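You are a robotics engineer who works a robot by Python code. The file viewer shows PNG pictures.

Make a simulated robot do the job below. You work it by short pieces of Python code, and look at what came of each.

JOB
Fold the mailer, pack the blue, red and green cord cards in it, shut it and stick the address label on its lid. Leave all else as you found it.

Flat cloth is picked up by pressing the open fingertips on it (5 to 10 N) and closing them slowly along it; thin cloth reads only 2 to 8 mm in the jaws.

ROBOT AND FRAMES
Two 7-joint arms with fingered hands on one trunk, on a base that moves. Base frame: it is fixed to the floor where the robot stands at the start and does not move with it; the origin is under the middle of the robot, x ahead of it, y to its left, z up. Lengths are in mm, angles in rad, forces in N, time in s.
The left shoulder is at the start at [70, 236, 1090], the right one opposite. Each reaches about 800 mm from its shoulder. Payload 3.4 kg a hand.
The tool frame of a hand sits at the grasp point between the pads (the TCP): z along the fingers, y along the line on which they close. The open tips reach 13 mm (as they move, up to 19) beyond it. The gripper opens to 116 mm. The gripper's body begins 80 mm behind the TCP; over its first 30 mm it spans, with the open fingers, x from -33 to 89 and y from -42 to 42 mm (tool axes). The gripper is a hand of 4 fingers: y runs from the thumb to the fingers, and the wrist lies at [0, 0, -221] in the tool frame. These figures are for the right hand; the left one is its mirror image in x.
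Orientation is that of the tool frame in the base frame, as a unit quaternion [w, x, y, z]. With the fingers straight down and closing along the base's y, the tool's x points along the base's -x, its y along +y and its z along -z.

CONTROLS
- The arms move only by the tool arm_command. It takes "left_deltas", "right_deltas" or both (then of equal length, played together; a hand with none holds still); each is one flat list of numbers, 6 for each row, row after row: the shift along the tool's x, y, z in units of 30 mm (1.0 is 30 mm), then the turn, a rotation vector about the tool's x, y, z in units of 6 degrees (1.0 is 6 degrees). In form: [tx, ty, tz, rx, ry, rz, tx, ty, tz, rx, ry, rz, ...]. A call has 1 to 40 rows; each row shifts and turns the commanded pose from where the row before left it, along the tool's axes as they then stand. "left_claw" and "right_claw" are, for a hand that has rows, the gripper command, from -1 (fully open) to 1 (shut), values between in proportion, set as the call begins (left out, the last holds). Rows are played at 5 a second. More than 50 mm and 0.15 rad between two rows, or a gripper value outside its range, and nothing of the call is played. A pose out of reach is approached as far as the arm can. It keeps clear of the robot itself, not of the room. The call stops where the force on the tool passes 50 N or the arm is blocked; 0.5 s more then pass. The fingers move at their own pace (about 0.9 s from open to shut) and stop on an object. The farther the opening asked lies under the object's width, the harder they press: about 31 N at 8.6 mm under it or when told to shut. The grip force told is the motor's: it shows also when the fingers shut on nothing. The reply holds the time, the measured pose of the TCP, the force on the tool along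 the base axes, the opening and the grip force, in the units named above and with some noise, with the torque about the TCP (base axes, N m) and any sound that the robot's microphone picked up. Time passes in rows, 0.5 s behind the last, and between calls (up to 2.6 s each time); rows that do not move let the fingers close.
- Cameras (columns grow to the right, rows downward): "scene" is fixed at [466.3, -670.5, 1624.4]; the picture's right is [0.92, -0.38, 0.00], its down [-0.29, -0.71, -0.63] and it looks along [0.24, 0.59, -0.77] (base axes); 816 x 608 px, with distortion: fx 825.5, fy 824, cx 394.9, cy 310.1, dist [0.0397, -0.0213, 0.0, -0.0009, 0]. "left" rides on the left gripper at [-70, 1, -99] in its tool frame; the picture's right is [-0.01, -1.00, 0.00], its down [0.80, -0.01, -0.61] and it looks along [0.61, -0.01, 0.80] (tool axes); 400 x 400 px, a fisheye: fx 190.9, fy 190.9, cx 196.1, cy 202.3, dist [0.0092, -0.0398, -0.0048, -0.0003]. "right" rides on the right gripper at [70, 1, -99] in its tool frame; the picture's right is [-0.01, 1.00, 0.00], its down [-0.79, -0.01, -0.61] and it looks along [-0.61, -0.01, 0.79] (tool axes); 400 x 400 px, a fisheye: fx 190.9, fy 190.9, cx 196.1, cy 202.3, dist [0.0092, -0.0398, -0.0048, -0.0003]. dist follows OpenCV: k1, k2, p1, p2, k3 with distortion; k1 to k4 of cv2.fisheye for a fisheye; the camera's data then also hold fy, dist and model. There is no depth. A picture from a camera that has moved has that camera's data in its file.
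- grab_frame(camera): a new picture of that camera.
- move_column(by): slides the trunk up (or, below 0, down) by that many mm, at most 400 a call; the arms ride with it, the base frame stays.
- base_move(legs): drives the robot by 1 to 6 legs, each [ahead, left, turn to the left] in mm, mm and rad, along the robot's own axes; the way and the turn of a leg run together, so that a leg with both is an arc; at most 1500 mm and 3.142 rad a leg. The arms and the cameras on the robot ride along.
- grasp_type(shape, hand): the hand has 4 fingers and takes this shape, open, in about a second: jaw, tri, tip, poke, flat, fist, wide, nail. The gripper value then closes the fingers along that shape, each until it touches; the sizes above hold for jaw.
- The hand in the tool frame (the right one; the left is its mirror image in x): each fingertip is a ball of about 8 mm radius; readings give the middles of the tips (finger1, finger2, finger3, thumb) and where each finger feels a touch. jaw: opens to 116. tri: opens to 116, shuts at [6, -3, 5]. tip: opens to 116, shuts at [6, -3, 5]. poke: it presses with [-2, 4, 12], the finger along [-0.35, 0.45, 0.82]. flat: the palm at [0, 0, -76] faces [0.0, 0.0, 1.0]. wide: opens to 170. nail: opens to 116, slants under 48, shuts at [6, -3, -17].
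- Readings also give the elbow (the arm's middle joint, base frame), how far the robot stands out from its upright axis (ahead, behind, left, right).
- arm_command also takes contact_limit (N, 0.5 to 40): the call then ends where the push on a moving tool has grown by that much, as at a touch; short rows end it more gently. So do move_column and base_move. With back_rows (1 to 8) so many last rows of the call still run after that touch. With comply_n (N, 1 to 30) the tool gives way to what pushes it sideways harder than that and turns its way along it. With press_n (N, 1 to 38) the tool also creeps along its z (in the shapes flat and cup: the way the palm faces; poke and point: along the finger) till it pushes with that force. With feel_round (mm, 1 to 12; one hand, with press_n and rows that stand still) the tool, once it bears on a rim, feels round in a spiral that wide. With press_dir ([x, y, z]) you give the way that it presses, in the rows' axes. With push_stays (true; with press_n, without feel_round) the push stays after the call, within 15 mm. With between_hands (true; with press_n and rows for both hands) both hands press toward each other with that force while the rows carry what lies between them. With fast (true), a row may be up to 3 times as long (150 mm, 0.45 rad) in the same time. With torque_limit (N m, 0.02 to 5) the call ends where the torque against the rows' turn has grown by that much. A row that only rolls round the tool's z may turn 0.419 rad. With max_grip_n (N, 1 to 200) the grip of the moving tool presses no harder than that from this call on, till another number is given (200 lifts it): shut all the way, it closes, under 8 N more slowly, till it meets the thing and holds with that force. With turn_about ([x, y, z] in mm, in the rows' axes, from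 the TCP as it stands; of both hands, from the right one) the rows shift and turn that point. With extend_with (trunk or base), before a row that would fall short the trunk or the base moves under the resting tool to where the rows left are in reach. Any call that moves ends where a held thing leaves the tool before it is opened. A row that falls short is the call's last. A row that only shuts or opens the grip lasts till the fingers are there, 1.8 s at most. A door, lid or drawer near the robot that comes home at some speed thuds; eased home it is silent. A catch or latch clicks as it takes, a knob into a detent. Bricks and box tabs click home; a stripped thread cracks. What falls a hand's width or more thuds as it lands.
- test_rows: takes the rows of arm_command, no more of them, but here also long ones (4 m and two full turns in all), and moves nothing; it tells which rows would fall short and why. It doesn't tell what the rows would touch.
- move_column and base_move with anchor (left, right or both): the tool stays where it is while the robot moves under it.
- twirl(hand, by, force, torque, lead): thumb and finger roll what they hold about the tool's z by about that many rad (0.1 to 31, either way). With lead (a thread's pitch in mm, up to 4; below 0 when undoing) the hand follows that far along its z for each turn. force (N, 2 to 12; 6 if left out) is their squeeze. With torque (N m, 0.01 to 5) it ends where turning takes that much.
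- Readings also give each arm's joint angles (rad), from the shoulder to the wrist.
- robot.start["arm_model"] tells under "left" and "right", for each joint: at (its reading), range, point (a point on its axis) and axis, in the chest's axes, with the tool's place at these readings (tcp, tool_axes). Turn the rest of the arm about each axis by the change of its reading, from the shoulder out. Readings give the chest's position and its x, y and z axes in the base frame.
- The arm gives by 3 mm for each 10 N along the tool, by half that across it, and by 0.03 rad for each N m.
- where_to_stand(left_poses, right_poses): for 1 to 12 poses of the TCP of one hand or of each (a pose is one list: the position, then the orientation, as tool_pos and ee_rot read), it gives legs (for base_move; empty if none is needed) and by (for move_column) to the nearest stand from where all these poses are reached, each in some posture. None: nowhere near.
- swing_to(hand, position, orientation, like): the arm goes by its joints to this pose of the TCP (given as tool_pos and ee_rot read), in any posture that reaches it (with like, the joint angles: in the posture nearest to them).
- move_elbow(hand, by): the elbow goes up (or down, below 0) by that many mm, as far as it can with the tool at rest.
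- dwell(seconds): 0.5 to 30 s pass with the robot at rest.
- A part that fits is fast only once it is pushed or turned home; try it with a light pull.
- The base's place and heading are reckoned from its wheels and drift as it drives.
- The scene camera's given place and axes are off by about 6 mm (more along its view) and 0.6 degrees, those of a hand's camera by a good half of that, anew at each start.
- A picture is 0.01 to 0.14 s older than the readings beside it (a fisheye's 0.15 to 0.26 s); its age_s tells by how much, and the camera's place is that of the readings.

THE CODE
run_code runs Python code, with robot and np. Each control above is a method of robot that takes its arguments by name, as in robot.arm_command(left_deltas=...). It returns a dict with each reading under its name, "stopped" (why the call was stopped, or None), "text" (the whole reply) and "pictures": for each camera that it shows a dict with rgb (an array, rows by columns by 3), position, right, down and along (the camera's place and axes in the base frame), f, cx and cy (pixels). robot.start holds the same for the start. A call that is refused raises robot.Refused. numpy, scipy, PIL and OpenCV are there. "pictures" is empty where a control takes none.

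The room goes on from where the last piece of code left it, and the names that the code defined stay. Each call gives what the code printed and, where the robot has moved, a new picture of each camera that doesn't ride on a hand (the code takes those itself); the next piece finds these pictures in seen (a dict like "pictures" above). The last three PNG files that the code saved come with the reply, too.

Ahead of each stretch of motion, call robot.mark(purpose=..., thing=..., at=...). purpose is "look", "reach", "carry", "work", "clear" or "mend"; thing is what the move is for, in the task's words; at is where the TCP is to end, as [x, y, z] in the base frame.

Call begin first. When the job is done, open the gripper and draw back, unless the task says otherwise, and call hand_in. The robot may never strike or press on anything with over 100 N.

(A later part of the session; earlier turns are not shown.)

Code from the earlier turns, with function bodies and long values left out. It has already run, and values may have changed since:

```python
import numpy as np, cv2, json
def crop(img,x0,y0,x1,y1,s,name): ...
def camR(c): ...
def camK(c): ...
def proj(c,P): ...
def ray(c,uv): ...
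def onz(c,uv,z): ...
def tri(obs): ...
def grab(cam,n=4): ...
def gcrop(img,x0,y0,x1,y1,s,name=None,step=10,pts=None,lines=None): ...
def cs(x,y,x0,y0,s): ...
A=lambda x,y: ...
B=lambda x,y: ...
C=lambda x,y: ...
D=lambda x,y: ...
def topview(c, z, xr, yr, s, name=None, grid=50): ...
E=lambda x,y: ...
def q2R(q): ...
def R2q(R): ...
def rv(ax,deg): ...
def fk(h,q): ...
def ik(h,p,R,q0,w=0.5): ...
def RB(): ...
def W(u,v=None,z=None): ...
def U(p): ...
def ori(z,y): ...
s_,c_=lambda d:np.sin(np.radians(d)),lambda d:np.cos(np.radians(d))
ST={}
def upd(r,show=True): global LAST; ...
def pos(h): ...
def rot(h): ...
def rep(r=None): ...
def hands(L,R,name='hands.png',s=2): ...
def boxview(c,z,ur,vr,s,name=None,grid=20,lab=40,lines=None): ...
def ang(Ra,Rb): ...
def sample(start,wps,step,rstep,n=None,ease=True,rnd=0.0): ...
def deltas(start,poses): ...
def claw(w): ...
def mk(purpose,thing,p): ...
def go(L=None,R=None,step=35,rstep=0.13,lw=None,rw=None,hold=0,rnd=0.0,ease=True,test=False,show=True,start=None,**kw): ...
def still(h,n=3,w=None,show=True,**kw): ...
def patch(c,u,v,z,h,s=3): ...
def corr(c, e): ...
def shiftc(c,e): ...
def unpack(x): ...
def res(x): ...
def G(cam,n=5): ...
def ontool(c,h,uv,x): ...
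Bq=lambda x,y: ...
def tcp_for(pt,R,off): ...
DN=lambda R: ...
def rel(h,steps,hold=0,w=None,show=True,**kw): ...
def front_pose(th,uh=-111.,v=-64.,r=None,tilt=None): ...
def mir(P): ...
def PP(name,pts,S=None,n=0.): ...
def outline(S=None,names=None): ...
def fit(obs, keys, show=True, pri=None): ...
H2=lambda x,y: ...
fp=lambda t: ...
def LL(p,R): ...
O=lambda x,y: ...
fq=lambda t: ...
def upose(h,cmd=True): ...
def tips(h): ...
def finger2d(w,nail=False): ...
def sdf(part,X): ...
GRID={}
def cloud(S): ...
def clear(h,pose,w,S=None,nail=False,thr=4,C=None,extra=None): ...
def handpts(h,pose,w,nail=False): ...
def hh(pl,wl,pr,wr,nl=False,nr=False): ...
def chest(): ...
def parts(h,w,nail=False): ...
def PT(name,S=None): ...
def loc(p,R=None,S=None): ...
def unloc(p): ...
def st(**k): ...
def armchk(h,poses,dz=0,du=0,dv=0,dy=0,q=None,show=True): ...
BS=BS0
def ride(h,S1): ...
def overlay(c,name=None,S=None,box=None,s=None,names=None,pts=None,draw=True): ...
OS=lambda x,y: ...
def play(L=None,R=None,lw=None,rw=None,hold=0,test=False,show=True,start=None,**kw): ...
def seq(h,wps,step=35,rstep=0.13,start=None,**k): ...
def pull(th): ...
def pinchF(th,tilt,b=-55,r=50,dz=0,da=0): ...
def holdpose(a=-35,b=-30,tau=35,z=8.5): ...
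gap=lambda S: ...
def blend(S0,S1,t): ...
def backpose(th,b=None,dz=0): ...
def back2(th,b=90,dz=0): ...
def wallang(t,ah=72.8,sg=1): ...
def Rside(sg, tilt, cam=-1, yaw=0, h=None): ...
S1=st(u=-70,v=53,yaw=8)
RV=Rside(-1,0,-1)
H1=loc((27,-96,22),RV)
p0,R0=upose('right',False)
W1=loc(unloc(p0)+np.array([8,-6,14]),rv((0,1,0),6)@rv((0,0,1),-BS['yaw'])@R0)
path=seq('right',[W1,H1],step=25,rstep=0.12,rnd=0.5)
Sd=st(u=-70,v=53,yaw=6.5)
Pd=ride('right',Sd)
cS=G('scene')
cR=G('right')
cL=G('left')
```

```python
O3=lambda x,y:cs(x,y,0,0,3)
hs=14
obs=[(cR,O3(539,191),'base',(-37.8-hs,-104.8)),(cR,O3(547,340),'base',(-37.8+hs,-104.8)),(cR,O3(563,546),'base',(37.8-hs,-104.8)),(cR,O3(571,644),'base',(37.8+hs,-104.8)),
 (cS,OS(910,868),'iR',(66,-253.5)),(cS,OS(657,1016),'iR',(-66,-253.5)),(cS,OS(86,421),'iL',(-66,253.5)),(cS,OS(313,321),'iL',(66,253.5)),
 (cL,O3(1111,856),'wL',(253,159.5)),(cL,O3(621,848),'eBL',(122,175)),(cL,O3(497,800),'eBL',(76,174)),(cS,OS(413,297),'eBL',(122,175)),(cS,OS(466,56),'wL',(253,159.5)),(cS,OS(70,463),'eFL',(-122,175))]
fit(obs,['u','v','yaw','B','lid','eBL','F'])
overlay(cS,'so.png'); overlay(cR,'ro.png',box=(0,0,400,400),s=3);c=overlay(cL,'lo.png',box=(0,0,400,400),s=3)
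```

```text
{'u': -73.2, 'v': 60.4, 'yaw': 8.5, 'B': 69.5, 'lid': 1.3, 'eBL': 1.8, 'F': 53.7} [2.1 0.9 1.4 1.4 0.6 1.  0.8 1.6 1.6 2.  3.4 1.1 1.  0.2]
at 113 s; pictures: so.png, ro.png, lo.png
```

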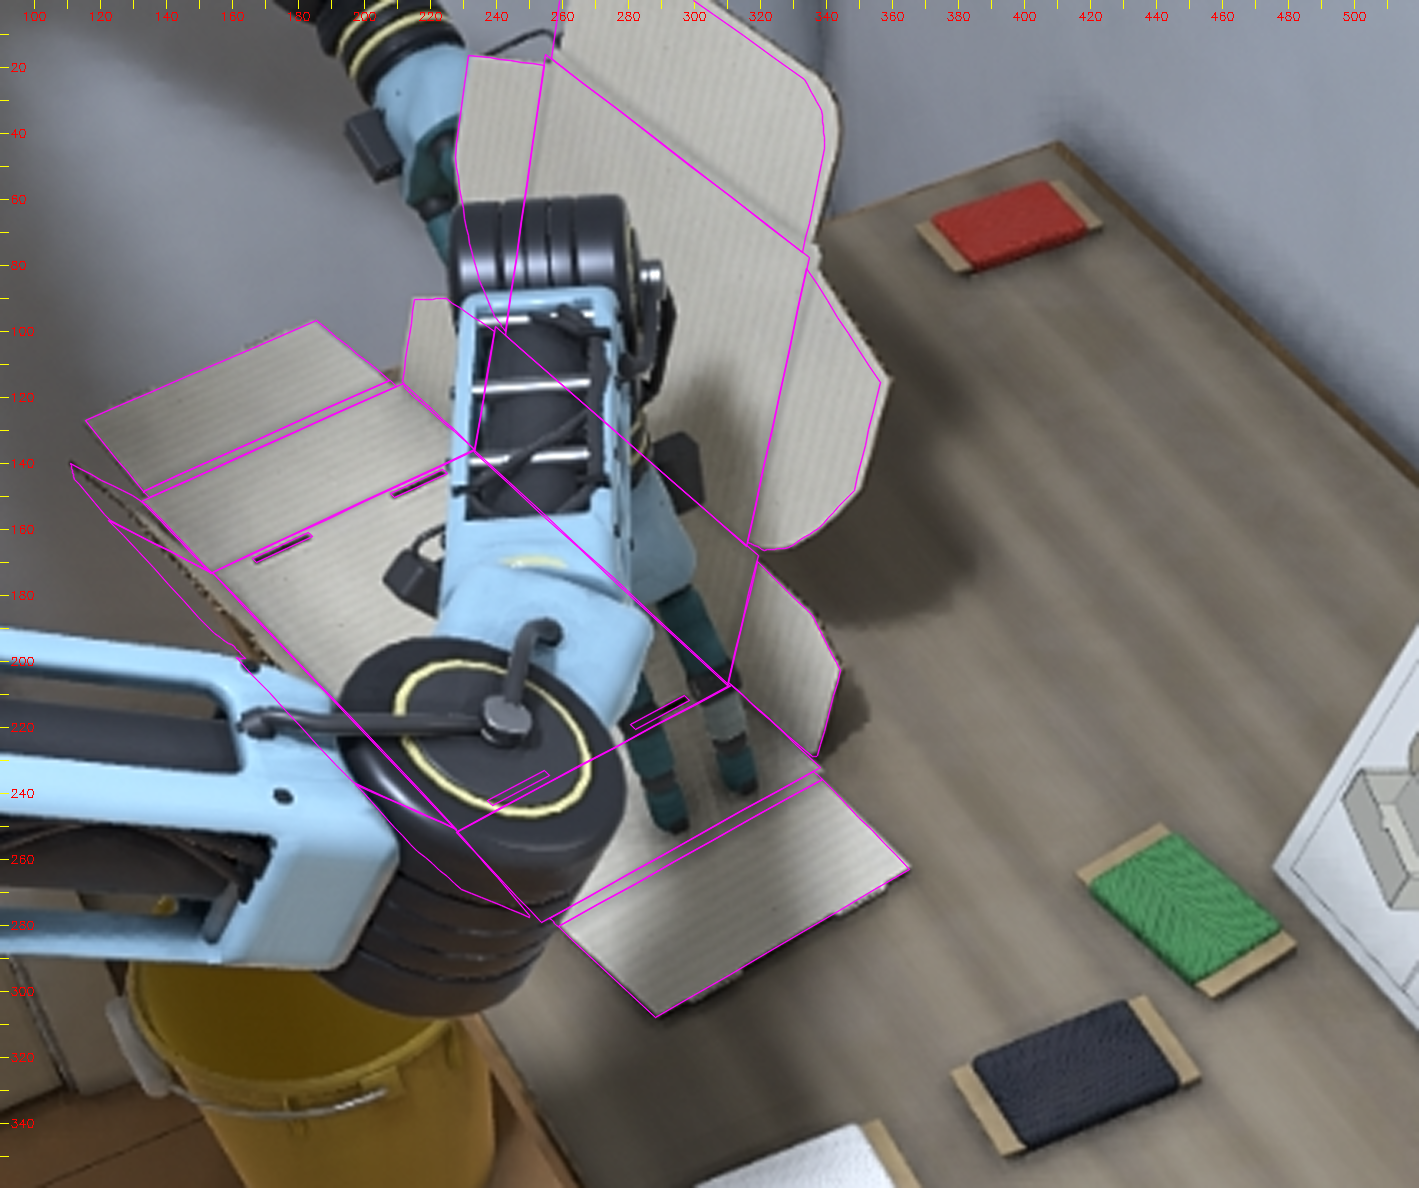

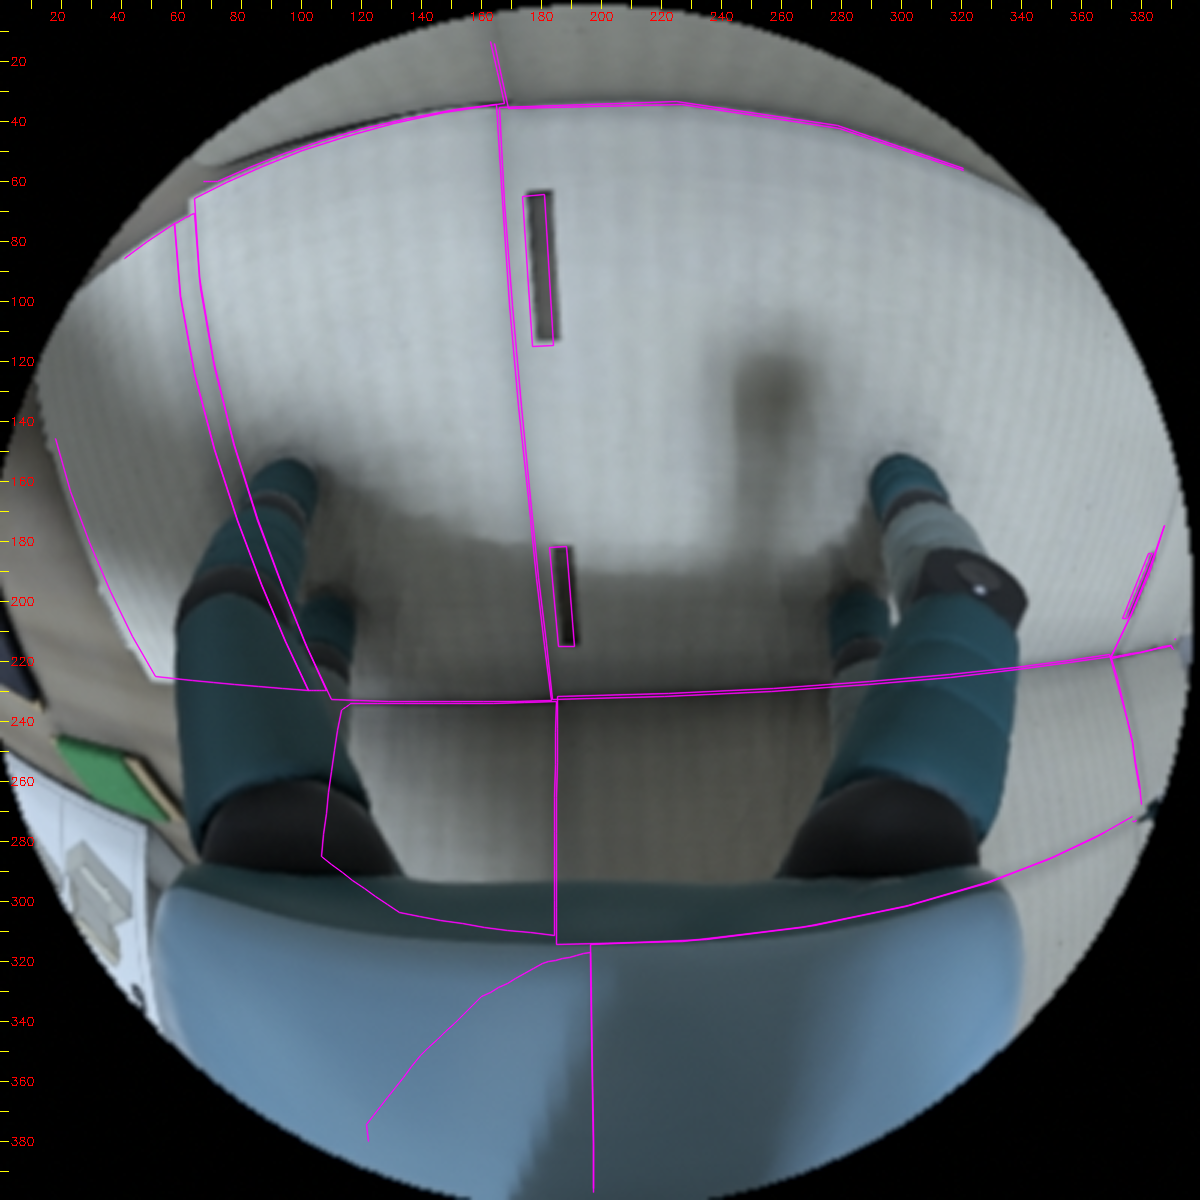

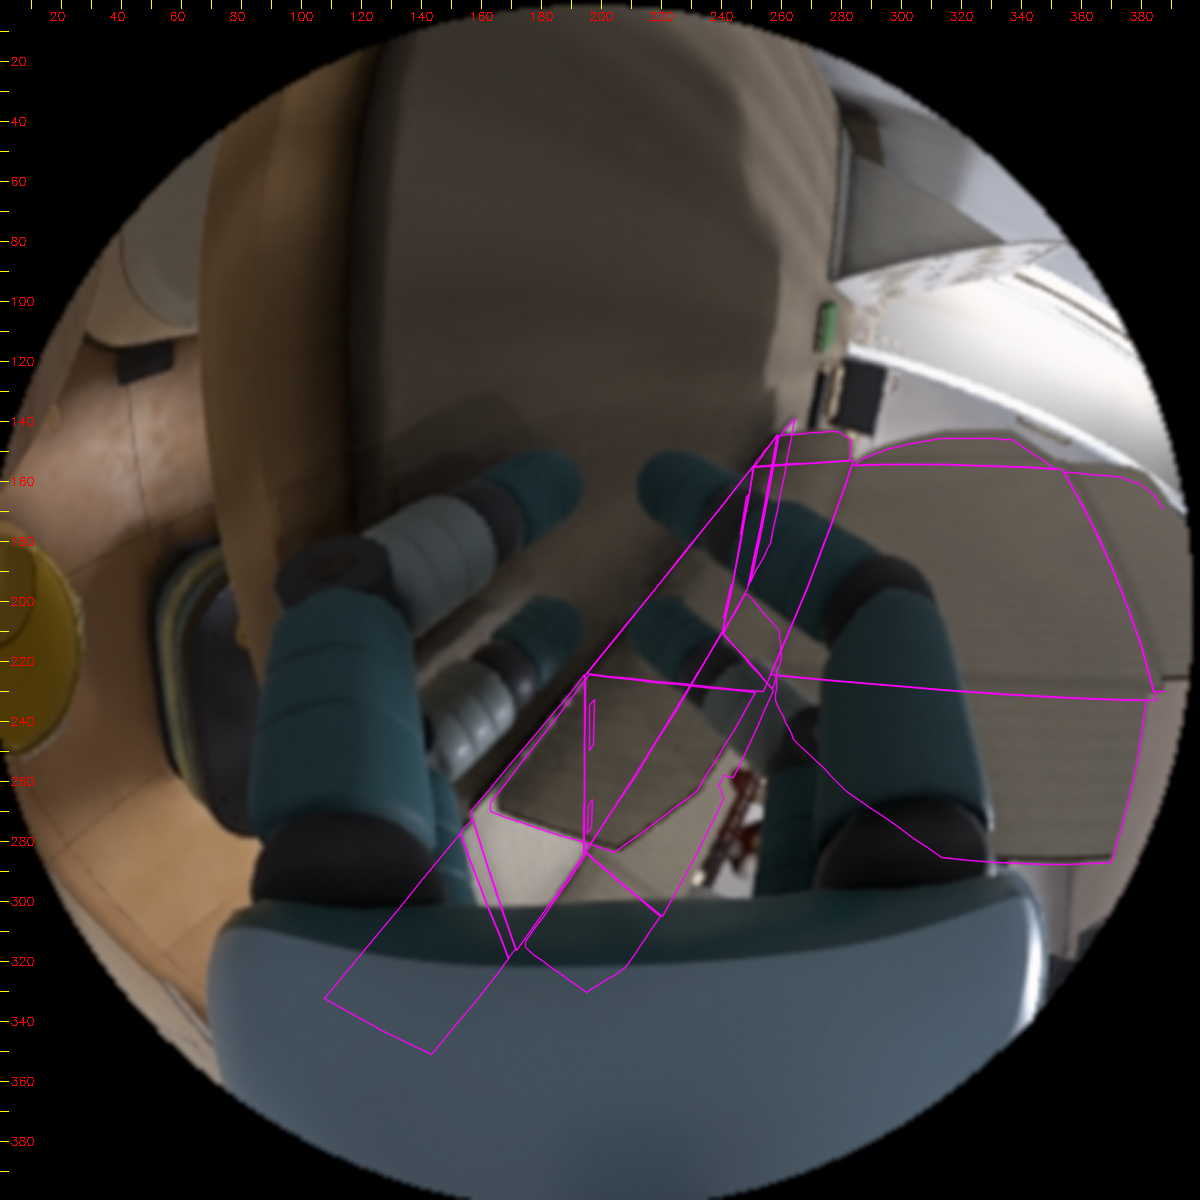

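```python
BS.update(F=62,eFL=-8,eFR=-8,B=70.5,lid=0,eBL=0,eBR=0,wR=0)
def sidepose(sg,a,b,z,tilt,w,cam,yaw=0,h=None,pair='lead'):
    # pose with the middle of the leading (inner/upper) or trailing pair of tips at (a,b,z)
    R=Rside(sg,tilt,cam,yaw,h); inn=rv((0,0,1),yaw)@np.array([0,-sg*c_(tilt),s_(tilt)])
    off={'lead':1,'trail':-1,'mid':0}[pair]*(w/2+8)*inn+5*R[:,2]
    return loc(np.array([a,b,z],float)-off,R)
def simear(h,path,w,ear,S0,every=1,thr=3):
    e=S0[ear]; C=cloud(S0); C.pop(ear)
    for i,P in enumerate(path):
        who=None
        while e<150:
            S=dict(S0,**{ear:e}); c=clear(h,P,w,C={ear:PP(ear,GRID[ear],S)},thr=0)
            if not c: break
            who=c[0][2]; e+=2
        if i%every==0: print(i,unloc(P[0]).round(),'e',e,who,clear(h,P,w,C=C,thr=thr)[:3])
wp=[sidepose(1,a,b,z,t,8,1) for a,b,z,t in ((118,152,41,60),(95,150,41,60),(68,142,41,60),(48,127,41,60),(41,115,41,60),(25,70,40,60))]
path=seq('left',wp,step=10,rstep=0.1,rnd=0.8)
for B in (68,85): print('B',B); simear('left',path,8,'eBL',st(B=B))
print(min(hh(P,8,upose('right',False),116) for P in path))
armchk('left',path[::5])
```

```text
B 68
0 [149. 155.  30.] e 0 None []
1 [140. 157.  31.] e 0 None []
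2 [131. 159.  32.] e 0 None []
3 [121. 161.  33.] e 4 f3m []
4 [112. 162.  33.] e 16 f3m []
5 [102. 161.  33.] e 26 f3m []
6 [ 92. 159.  33.] e 36 f3m []
7 [ 83. 157.  33.] e 44 f3m []
8 [ 74. 154.  33.] e 54 f3d []
9 [ 65. 150.  33.] e 64 f3d []
10 [ 57. 144.  33.] e 72 f3d []
11 [ 50. 138.  33.] e 80 f3d []
12 [ 44. 130.  33.] e 88 f3d []
13 [ 40. 122.  33.] e 104 thd []
14 [ 36. 112.  33.] e 118 thd []
15 [ 33. 103.  33.] e 130 thd []
16 [30. 94. 32.] e 136 thd []
17 [27. 85. 32.] e 140 thd []
18 [25. 80. 32.] e 142 thd []
B 85
0 [149. 155.  30.] e 0 None []
1 [140. 157.  31.] e 0 None []
2 [131. 159.  32.] e 0 None []
3 [121. 161.  33.] e 0 None []
4 [112. 162.  33.] e 0 None []
5 [102. 161.  33.] e 8 f3m []
6 [ 92. 159.  33.] e 18 f3m []
7 [ 83. 157.  33.] e 32 f3d []
8 [ 74. 154.  33.] e 44 f3d []
9 [ 65. 150.  33.] e 56 f3d []
10 [ 57. 144.  33.] e 68 f3d []
11 [ 50. 138.  33.] e 78 f3d []
12 [ 44. 130.  33.] e 88 f3d []
13 [ 40. 122.  33.] e 112 thd []
14 [ 36. 112.  33.] e 132 thd []
15 [ 33. 103.  33.] e 142 thd []
16 [30. 94. 32.] e 148 thd []
17 [27. 85. 32.] e 150 thd []
18 [25. 80. 32.] e 150 None []
(91.2, 'f1m')
  e 0.0 [ 0.28  1.44 -0.93  1.46 -0.32  0.98 -2.03] elb [-212.  456.  327.] wr [ 28. 426. 141.]
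  e 0.0 [ 0.21  1.61 -1.04  1.67 -0.09  0.87 -2.25] elb [-226.  466.  369.] wr [-24. 424. 144.]
  e 0.0 [ 0.19  1.7  -1.13  1.86  0.03  0.75 -2.4 ] elb [-232.  468.  391.] wr [-66. 401. 144.]
  e 0.0 [ 0.19  1.69 -1.14  2.    0.03  0.6  -2.42] elb [-231.  468.  386.] wr [-84. 357. 143.]
at 113 s; pictures: none, as the robot has not moved
```

```python
wp=[sidepose(1,a,b,z,t,8,1) for a,b,z,t in ((118,152,41,60),(95,150,41,60),(68,142,41,60),(46,130,41,60),(32,118,41,60),(25,100,40,60),(24,70,39,60))]
path=seq('left',wp,step=15,rstep=0.1,rnd=0.6)
simear('left',path,8,'eBL',st(B=72))
mk('work','mailer back left ear',wp[-1][0])
play(L=path)
cS=G('scene'); cL=G('left'); cR=G('right'); S=st(eBL=142); overlay(cS,'so.png',S=S,names=['eBL','B','wL']); overlay(cL,'lo.png',S=S,box=(0,0,400,400),s=3,names=['eBL','B','wL','oL'])
overlay(cR,'ro.png',S=S,box=(280,130,400,330),s=6,names=['eBL'])
```

```text
0 [147. 155.  31.] e 0 None []
1 [134. 158.  32.] e 0 None []
2 [120. 161.  33.] e 0 None []
3 [107. 161.  33.] e 16 f3m []
4 [ 93. 159.  33.] e 32 f3m []
5 [ 79. 156.  33.] e 46 f3d []
6 [ 66. 151.  33.] e 60 f3d []
7 [ 54. 145.  33.] e 72 f3d []
8 [ 42. 137.  33.] e 82 f3d []
9 [ 33. 127.  33.] e 92 thd []
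10 [ 27. 115.  32.] e 110 thd []
11 [ 25. 101.  32.] e 126 thd []
12 [24. 87. 31.] e 138 thd [(2.8, 'oL', 'f1p'), (2.8, 'oL', 'f2p')]
13 [24. 80. 31.] e 144 thd [(2.6, 'oL', 'f1p'), (2.7, 'oL', 'f2p')]
t 116.9 stopped: None
  left U [-60.9 143.2  31.8] z [ 0.13 -0.86 -0.5 ] y [-0.07  0.49 -0.87] F [ 0.2 -0.2  1.4] w 11.6 g 0.1 elb [-228.  461.  384.]
  right U [-36.9 -36.6  11.6] z [ 0. -0. -1.] y [-0.12  0.99 -0.  ] F [ 0.6  1.7 21.1] w 115.8 g 0.1 elb [-191. -301.  249.]
  | left_touch: [-, -, -, [-22.4, -14.9, 13.7]]
  | right_still pressing with: 20
  | right_touch: [[18.9, 66.7, 10.4], [-19.3, 65.9, 10.8], [-19.2, -65.9, 11.1], [19.6, -65.8, 10.1]]
  | left joints allow a turn about the tool's z of: [0.524, -6.283]
at 117 s; pictures: scene, so.png, lo.png, ro.png
```

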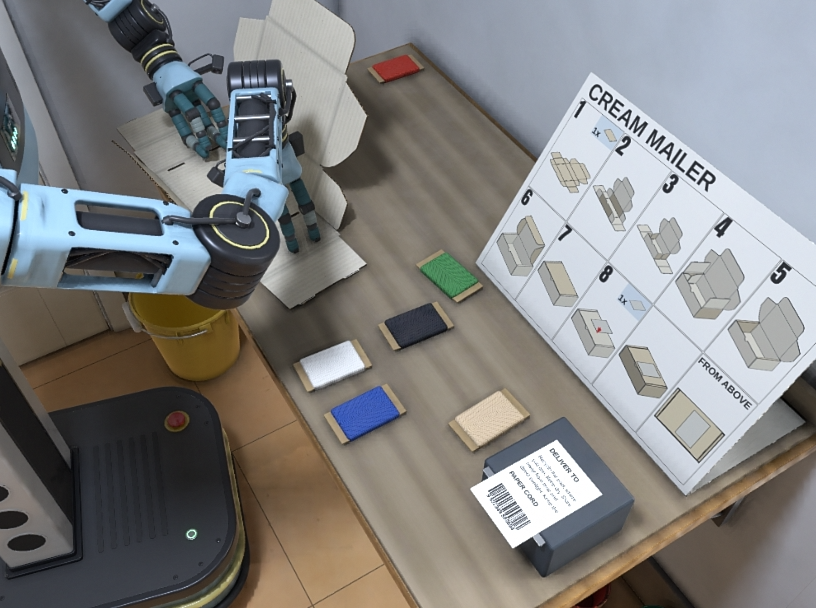

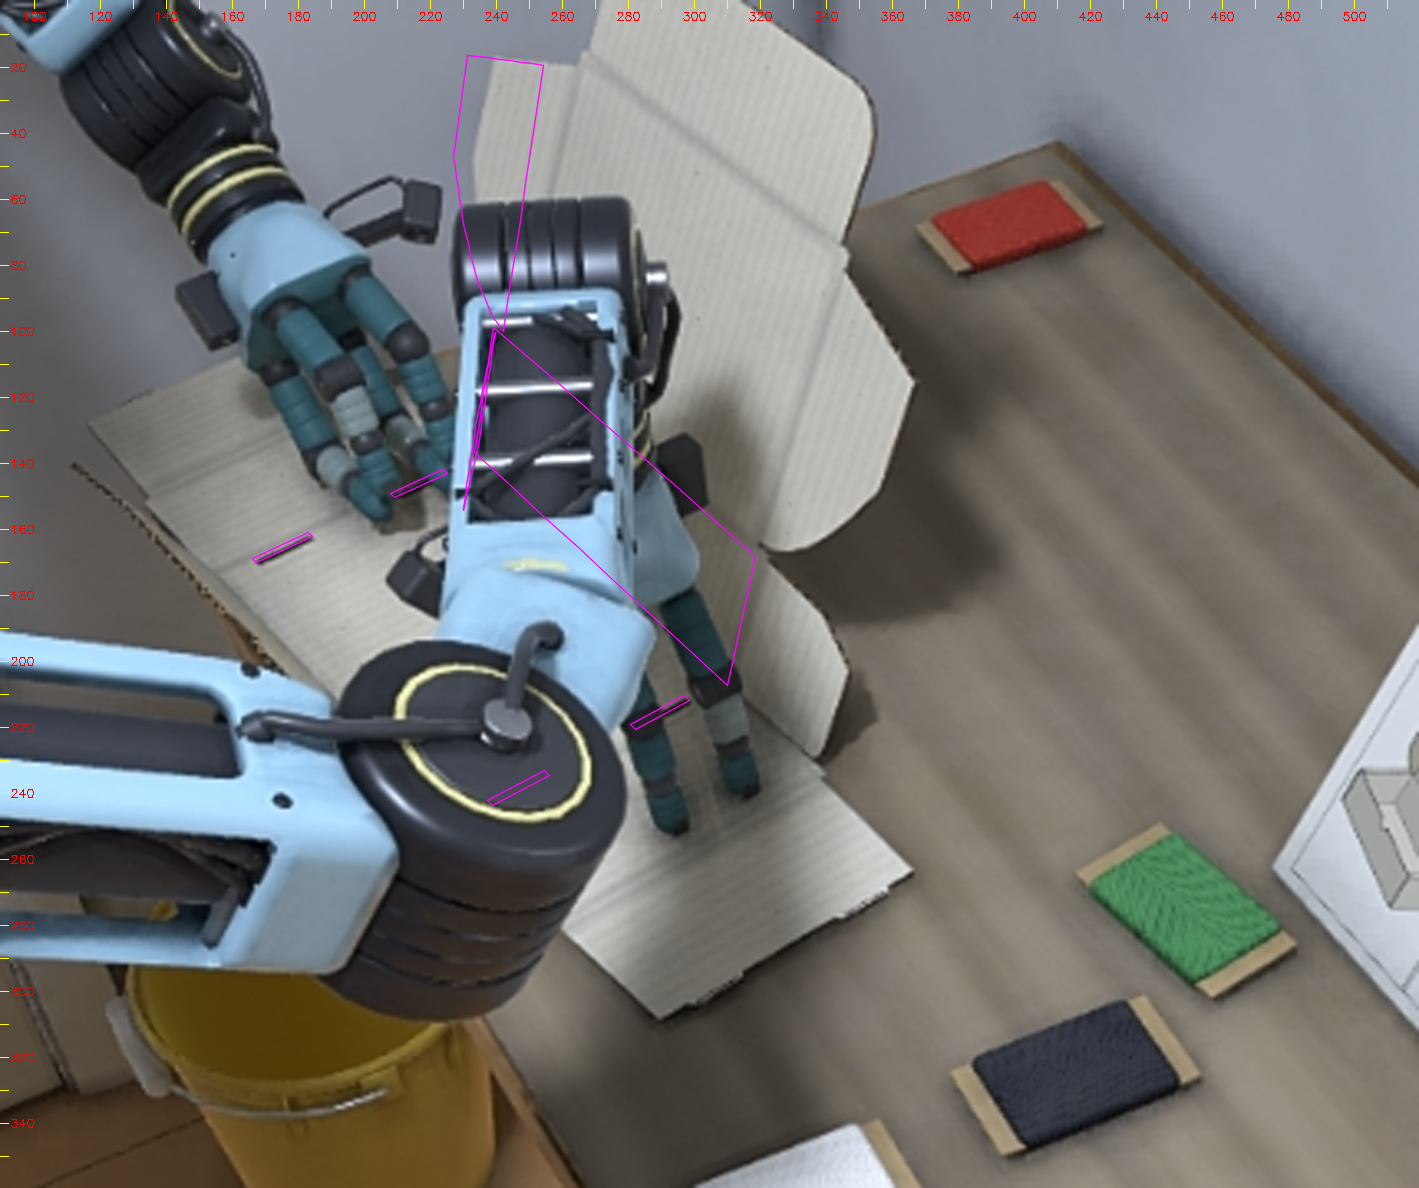

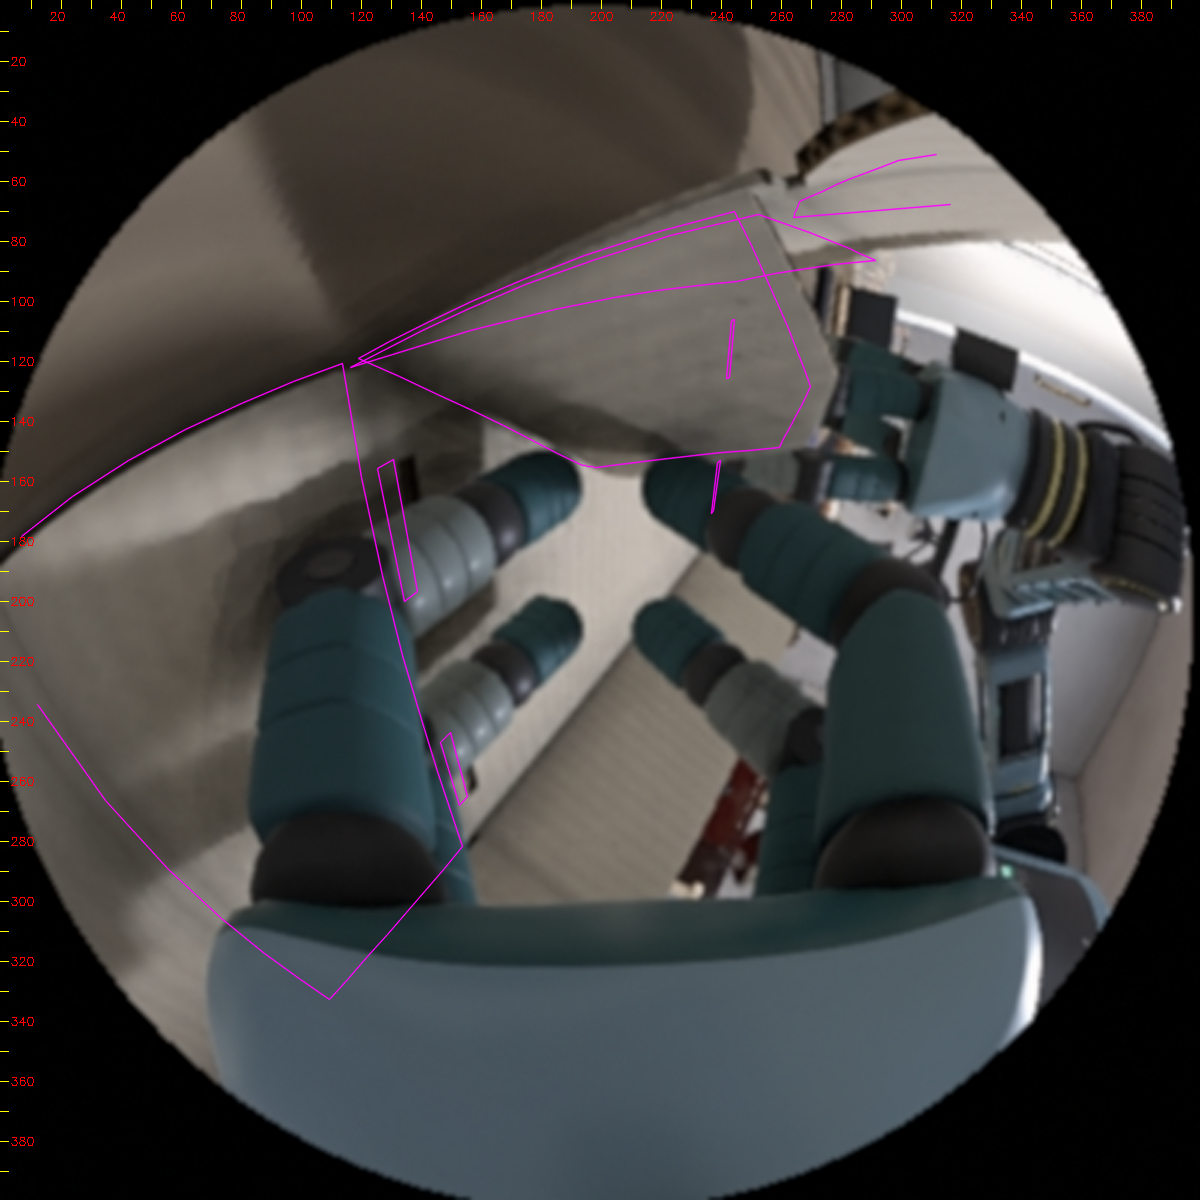

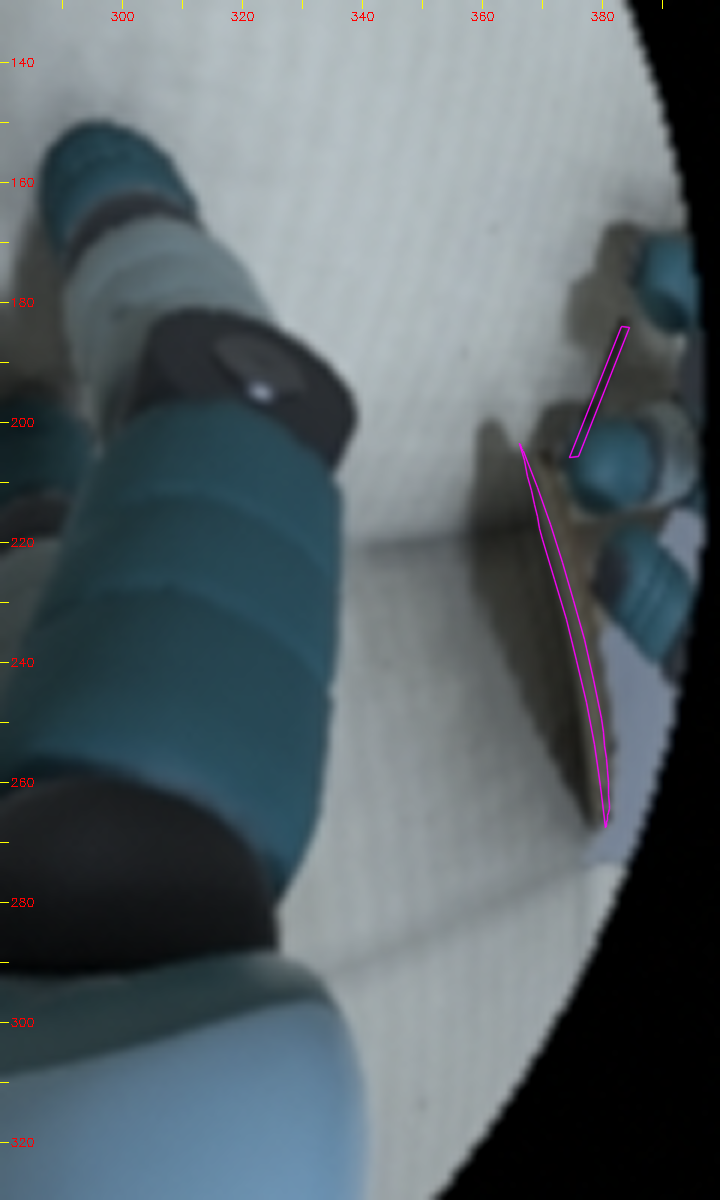

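```python
BS['eBL']=138
obs=[(cL,O3(836,378),'eBL',(135,150)),(cL,O3(812,441),'eBL',(122,175)),(cL,O3(627,475),'eBL',(76,174.5)),(cL,O3(757,195),'eBL',(138.5,110)),(cS,OS(493,58),'wL',(253,159.5)),(cS,OS(915,381),'wR',(253,-159.5)),
(cS,OS(913,872),'iR',(66,-253.5)),(cS,OS(660,1020),'iR',(-66,-253.5)),(cS,OS(88,425),'iL',(-66,253.5)),(cL,O3(411,457),'base',(52.8,102.8))]
fit(obs,['u','v','yaw','B','lid','eBL'])
print(unloc(tips('left')).round(1))
```

```text
{'u': -73.0, 'v': 56.2, 'yaw': 8.7, 'B': 66.0, 'lid': 0.0, 'eBL': 138.9} [3.1 3.8 4.3 2.8 0.9 1.6 1.  1.5 1.  0.8]
[[44.1 86.6 18.1]
 [ 6.6 86.8 18.2]
 [ 5.9 72.5 40.8]
 [43.5 74.6 41.4]]
at 117 s; pictures: none, as the robot has not moved
```

```python
BS.update(v=58.0,u=-73.0,yaw=8.6)
def simfold(h,path,w,key,kids,S0,every=1,thr=3,mx=152):
    e=S0[key]; C=cloud(S0); [C.pop(k) for k in kids]
    for i,P in enumerate(path):
        who=None
        while e<mx:
            S=dict(S0,**{key:e}); c=clear(h,P,w,C={k:PP(k,GRID[k],S) for k in kids},thr=0)
            if not c: break
            who=c[0][1:]; e+=2
        if i%every==0: print(i,unloc(P[0]).round(),key,e,who,clear(h,P,w,C=C,thr=thr)[:3])
def fw(th,b=80,tilt=35):
    r=np.interp(th,[60,100,150],[54,52,52]); dz=np.interp(th,[60,90,120],[-3,0,7])
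    return sidepose(1,-72.8-r*c_(th)-9*s_(th)-19,b,r*s_(th)-9*c_(th)+dz,tilt,8,1,pair='mid')
wp1=[sidepose(1,31,68,39,60,8,1),sidepose(1,24,95,44,58,8,1),sidepose(1,-5,128,62,52,8,1),sidepose(1,-75,125,98,42,8,1),sidepose(1,-135,100,88,36,8,1),fw(50)]
pa=seq('left',wp1[:1],step=5)+seq('left',wp1[1:],step=30,rstep=0.12,rnd=0.6,start=wp1[0])
pb=[fw(t) for t in (60,72,85,98,110,122,132,140,146,151)]
S=st(eBL=76,B=70)
for i,P in enumerate(pa): print(i,unloc(P[0]).round(),clear('left',P,8,S,thr=8)[:3])
simfold('left',pb,8,'F',['F','eFL','eFR'],S)
armchk('left',(pa+pb)[::3]); r=play(L=pa+pb,test=True); print(r['text'])
```

```text
0 [28. 80. 31.] [(-8.6, 'eBL', 'f1m'), (-0.2, 'eBL', 'f2m'), (0.1, 'eBL', 'f2p')]
1 [31. 78. 31.] [(-9.1, 'eBL', 'f1m'), (-2.5, 'eBL', 'f2p'), (-1.3, 'eBL', 'f2m')]
2 [28. 92. 34.] [(-10.3, 'eBL', 'f1m'), (-5.4, 'eBL', 'f1d'), (-2.6, 'eBL', 'f2m')]
3 [ 16. 115.  42.] [(-7.3, 'eBL', 'f1d'), (-0.4, 'eBL', 'thm'), (2.4, 'eBL', 'thd')]
4 [ -1. 133.  53.] [(-0.7, 'eBL', 'thd'), (2.5, 'eBL', 'f1d'), (4.6, 'eBL', 'thm')]
5 [-23. 139.  65.] []
6 [-48. 138.  79.] []
7 [-72. 136.  90.] []
8 [-98. 128.  90.] []
9 [-122.  117.   86.] []
10 [-134.  105.   72.] [(2.6, 'F', 'f1d'), (2.8, 'eFL', 'f1d'), (5.7, 'eFL', 'f1m')]
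11 [-134.   90.   49.] [(-3.0, 'eFL', 'f1p'), (-2.0, 'eFL', 'f1m'), (1.7, 'F', 'thd')]
12 [-133.   83.   37.] [(-3.1, 'eFL', 'f1p'), (-0.1, 'F', 'thm'), (1.4, 'F', 'thd')]
0 [-127.   83.   43.] F 74 ('eFL', 'f1p') []
1 [-117.   83.   50.] F 82 ('eFL', 'f1p') []
2 [-105.   83.   55.] F 92 ('eFL', 'f1p') []
3 [-93.  83.  59.] F 104 ('eFL', 'f1p') []
4 [-82.  83.  61.] F 112 ('eFL', 'f1p') []
5 [-72.  83.  60.] F 122 ('F', 'f1d') []
6 [-64.  83.  56.] F 132 ('F', 'f1d') []
7 [-58.  83.  51.] F 140 ('F', 'f1d') []
8 [-54.  83.  48.] F 146 ('F', 'f1d') []
9 [-51.  83.  44.] F 152 ('F', 'f1d') []
  e 0.0 [ 0.12  1.64 -1.05  2.04 -0.    0.51 -2.37] elb [-229.  466.  376.] wr [-86. 331. 142.]
  e 0.0 [ 0.15  1.79 -1.13  2.1   0.07  0.54 -2.45] elb [-237.  466.  415.] wr [-102.  356.  165.]
  e 0.0 [ 0.21  2.13 -1.27  2.45  0.1   0.39 -2.51] elb [-267.  446.  501.] wr [-164.  345.  233.]
  e 46.9 [ 0.27  2.09 -1.43  2.51 -0.15  0.35 -2.38] elb [-274.  453.  488.] wr [-198.  331.  220.]
  e 37.4 [-0.15  1.82 -1.08  2.51 -0.39 -0.03 -2.14] elb [-225.  461.  421.] wr [-211.  274.  180.]
  e 37.2 [-0.24  1.95 -0.85  2.51 -0.34  0.06 -2.02] elb [-210.  448.  454.] wr [-175.  276.  204.]
  e 23.7 [-0.31  2.05 -0.67  2.51 -0.35  0.06 -1.87] elb [-196.  433.  477.] wr [-150.  270.  223.]
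  e 8.6 [-0.41  2.07 -0.57  2.51 -0.36 -0.02 -1.81] elb [-183.  426.  478.] wr [-148.  263.  223.]
23 rows: ['left hand would fall short: row 8, 9, 10, 11 (row 8: joint 4 at its end (1 is at the shoulder); short by 11.0 mm and 0.017 rad; the last pose is in reach with the trunk moved by 50.0 mm; with extend_with the robot looks for a place from which the rows are in reach)', 'left fingertips at the last pose, as now bent (base frame): [[541.0, 395.0, 796.0], [505.0, 384.0, 796.0], [511.0, 363.0, 812.0], [547.0, 374.0, 812.0]]']
left hand would fall short: row 8, 9, 10, 11 (row 8: joint 4 at its end (1 is at the shoulder); short by 11.0 mm and 0.017 rad; the last pose is in reach with the trunk moved by 50.0 mm; with extend_with the robot looks for a place from which the rows are in reach)
left fingertips at the last pose, as now bent (base frame): [[541.0, 395.0, 796.0], [505.0, 384.0, 796.0], [511.0, 363.0, 812.0], [547.0, 374.0, 812.0]]
at 117 s; pictures: scene
```

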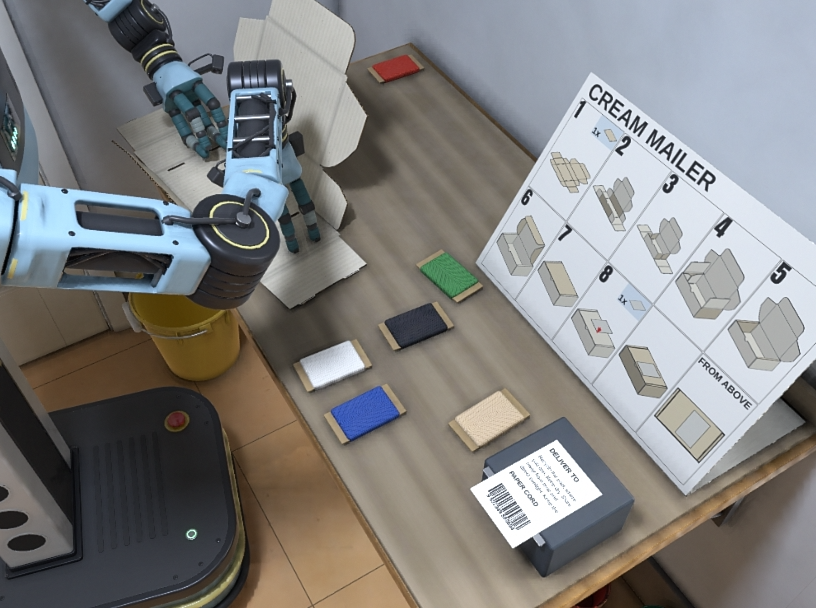

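```python
pb=[fw(t,b=52,tilt=38) for t in (55,72,85,98,110,122,132,140,146,151)]
simfold('left',pb,8,'F',['F','eFL','eFR'],S)
print(min(hh(P,8,upose('right',False),116) for P in pb))
TP=[sidepose(1,-135,100,88,36,8,1)]+pb[::4]+[sidepose(1,-115,150,41,45,8,1),sidepose(1,-24,70,40,45,8,1)]+[loc(p,Rside(1,t,1)) for p,t in (((0,275,-25),50),((0,150,120),45),((0,80,70),30),((0,107,35),0))]
for kw in (dict(dz=110),dict(du=-80,dz=0),dict(du=-60,dv=-20,dz=60)):
    print(kw); armchk('left',TP,**kw); print(' right'); armchk('right',[upose('right',False)],**kw)
```

```text
0 [-130.   55.   40.] F 68 ('eFL', 'f1p') []
1 [-117.   55.   50.] F 80 ('eFL', 'f1p') []
2 [-105.   55.   55.] F 90 ('eFL', 'f1p') []
3 [-93.  55.  59.] F 100 ('F', 'f1p') []
4 [-82.  55.  61.] F 112 ('F', 'f1d') []
5 [-72.  55.  60.] F 122 ('F', 'f1d') []
6 [-64.  55.  56.] F 132 ('F', 'f1d') []
7 [-58.  55.  51.] F 140 ('F', 'f1d') []
8 [-54.  55.  47.] F 146 ('F', 'f1d') []
9 [-51.  55.  44.] F 152 ('F', 'f1d') []
(71.5, 'f1m')
{'dz': 110}
  e 0.0 [ 0.1   1.72 -1.47  2.46 -0.38 -0.19 -2.31] elb [-241.  469.  502.] wr [-243.  278.  264.]
  e 0.0 [ 0.25  1.4  -1.56  2.3  -0.1  -0.3  -2.57] elb [-228.  455.  418.] wr [-230.  228.  215.]
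  e 0.0 [ 0.47  1.47 -1.61  2.31  0.43 -0.26 -2.99] elb [-221.  458.  439.] wr [-183.  235.  235.]
  e 0.0 [ 1.01  1.41 -2.12  2.21  0.53 -0.19 -3.  ] elb [-196.  448.  440.] wr [-155.  239.  222.]
  e 2.9 [ 1.18  1.69 -2.57  2.08  0.22  0.28 -3.  ] elb [-268.  474.  473.] wr [-231.  356.  195.]
  e 0.0 [ 1.26  1.39 -2.43  2.01  0.37  0.16 -2.84] elb [-188.  446.  448.] wr [-132.  290.  192.]
  e 0.0 [ 0.89  1.28 -2.43  1.23  0.52  0.98 -2.98] elb [-188.  437.  412.] wr [-139.  498.  117.]
  e 0.0 [ 0.64  1.81 -1.6   2.14 -0.46  0.43 -2.03] elb [-266.  473.  519.] wr [-119.  361.  277.]
  e 0.0 [ 0.64  1.5  -1.51  2.2  -1.95  0.46 -0.46] elb [-214.  458.  451.] wr [-101.  246.  262.]
  e 0.0 [ 0.73  1.21 -1.53  2.15 -2.27  1.14 -0.07] elb [-170.  421.  399.] wr [-89. 164. 256.]
 right
  e 0.0 [ 0.91 -0.04 -1.59  1.14  0.95 -1.32 -0.68] elb [-212. -270.  324.] wr [-38. -37. 233.]
{'du': -80, 'dz': 0}
  e 21.7 [-0.06  2.14 -0.85  2.51 -0.21  0.22 -1.98] elb [-306.  432.  507.] wr [-219.  293.  249.]
  e 1.6 [-0.7   2.04 -0.25  2.51 -0.18 -0.15 -1.94] elb [-236.  419.  451.] wr [-229.  228.  213.]
  e 0.0 [-0.58  2.13 -0.23  2.43 -0.11  0.   -1.87] elb [-237.  407.  481.] wr [-183.  235.  235.]
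  e 0.0 [-0.69  2.12 -0.12  2.31 -0.1   0.06 -1.86] elb [-225.  403.  469.] wr [-155.  239.  222.]
  e 0.0 [-0.01  2.01 -1.13  2.3   0.28  0.38 -2.71] elb [-314.  451.  471.] wr [-234.  356.  193.]
  e 0.0 [-0.73  2.04 -0.19  2.12  0.4   0.3  -2.48] elb [-233.  417.  450.] wr [-132.  290.  192.]
  e 0.0 [-0.9   1.78 -0.32  1.46  0.25  0.95 -2.62] elb [-271.  450.  389.] wr [-139.  498.  117.]
  e 0.0 [-0.31  2.34 -0.62  2.13  0.5   0.68 -2.47] elb [-266.  386.  543.] wr [-119.  361.  277.]
  e 0.0 [-0.64  2.52 -0.19  2.19  0.64  0.28 -2.33] elb [-202.  323.  539.] wr [-101.  247.  262.]
  e 20.2 [-0.82  2.57  0.14  2.22  1.48 -0.5  -3.  ] elb [-172.  297.  517.] wr [-115.  159.  251.]
 right
  e 0.0 [ 1.13 -0.16 -1.42  0.94  1.09 -1.48 -0.85] elb [-257. -244.  272.] wr [-38. -37. 233.]
{'du': -60, 'dv': -20, 'dz': 60}
  e 0.0 [-0.07  1.98 -1.07  2.5   0.02  0.01 -2.44] elb [-287.  431.  524.] wr [-243.  278.  264.]
  e 0.0 [-1.    1.76 -0.12  2.38  0.1  -0.17 -2.5 ] elb [-249.  430.  442.] wr [-230.  228.  215.]
  e 0.0 [-0.83  1.92 -0.18  2.32  0.19 -0.04 -2.41] elb [-224.  412.  480.] wr [-183.  235.  235.]
  e 0.0 [-0.98  1.97 -0.01  2.21  0.22  0.03 -2.38] elb [-209.  402.  474.] wr [-155.  239.  222.]
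  e 0.0 [-0.24  1.84 -1.07  2.13  0.45  0.41 -3.  ] elb [-280.  439.  482.] wr [-234.  356.  193.]
  e 0.0 [ 0.09  1.54 -0.97  2.   -0.79  0.37 -1.65] elb [-285.  442.  408.] wr [-132.  290.  192.]
  e 0.0 [-0.17  1.41 -0.86  1.22 -0.17  1.01 -2.47] elb [-298.  439.  371.] wr [-139.  498.  117.]
  e 0.0 [-0.06  1.97 -0.83  2.05 -0.05  0.57 -2.19] elb [-283.  430.  524.] wr [-119.  361.  277.]
  e 0.0 [ 0.11  1.54 -0.73  2.13 -1.56  0.65 -0.76] elb [-280.  441.  414.] wr [-101.  246.  262.]
  e 0.0 [ 0.35  1.21 -0.87  2.1  -2.13  1.36 -0.36] elb [-253.  408.  335.] wr [-89. 164. 256.]
 right
  e 0.0 [ 1.03 -0.24 -1.49  0.83  1.04 -1.36 -0.84] elb [-251. -241.  309.] wr [-38. -37. 233.]
at 117 s; pictures: none, as the robot has not moved
```

```python
mk('work','mailer back left ear',upose('left',False)[0])
upd(robot.move_column(by=110,anchor='both'))
print(U(np.array(ST['chest position'])),ST['left_joint angles'],ST['right_joint angles'])
cS=G('scene'); cR=G('right'); cL=G('left'); overlay(cS,'so.png'); overlay(cR,'ro.png',box=(0,0,400,400),s=3)
wp1=[sidepose(1,31,68,39,60,8,1),sidepose(1,24,95,44,58,8,1),sidepose(1,-5,122,62,52,8,1),sidepose(1,-75,95,98,44,8,1),sidepose(1,-140,45,90,38,8,1),fw(46,40,38)]
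pa=seq('left',wp1[:1],step=5)+seq('left',wp1[1:],step=30,rstep=0.12,rnd=0.6,start=wp1[0])
pb=[fw(t,b=40,tilt=38) for t in (58,72,85,98,110,122,132,140,146,151)]
r=play(L=pa+pb,test=True)
```

```text
t 119.4 stopped: None
  left U [-62.2 143.   32.3] z [ 0.13 -0.86 -0.5 ] y [-0.07  0.49 -0.87] F [ 0.1 -0.1 -0.1] w 9.1 g 0.0 elb [-226.  442.  393.]
  right U [-36.7 -36.7  11.8] z [ 0.  0. -1.] y [-0.12  0.99  0.  ] F [-1.7  1.3 20.9] w 115.9 g 0.1 elb [-210. -271.  322.]
  | left_touch: [-, -, -, [-23.0, -13.3, 14.0]]
  | right_still pressing with: 20
  | right_touch: [[19.0, 65.6, 10.7], [-19.1, 66.5, 10.8], [-18.7, -66.0, 11.2], [18.9, -66.3, 10.4]]
[-437.97626365  -10.40410575  490.6       ] [0.101, 1.304, -1.127, 1.669, -0.093, 0.583, -2.477] [0.913, -0.044, -1.588, 1.14, 0.953, -1.321, -0.674]
23 rows: ['every row is in reach', 'left fingertips at the last pose, as now bent (base frame): [[553.0, 356.0, 796.0], [516.0, 346.0, 796.0], [522.0, 325.0, 813.0], [557.0, 336.0, 812.0]]']
at 119 s; pictures: scene, so.png, ro.png
```

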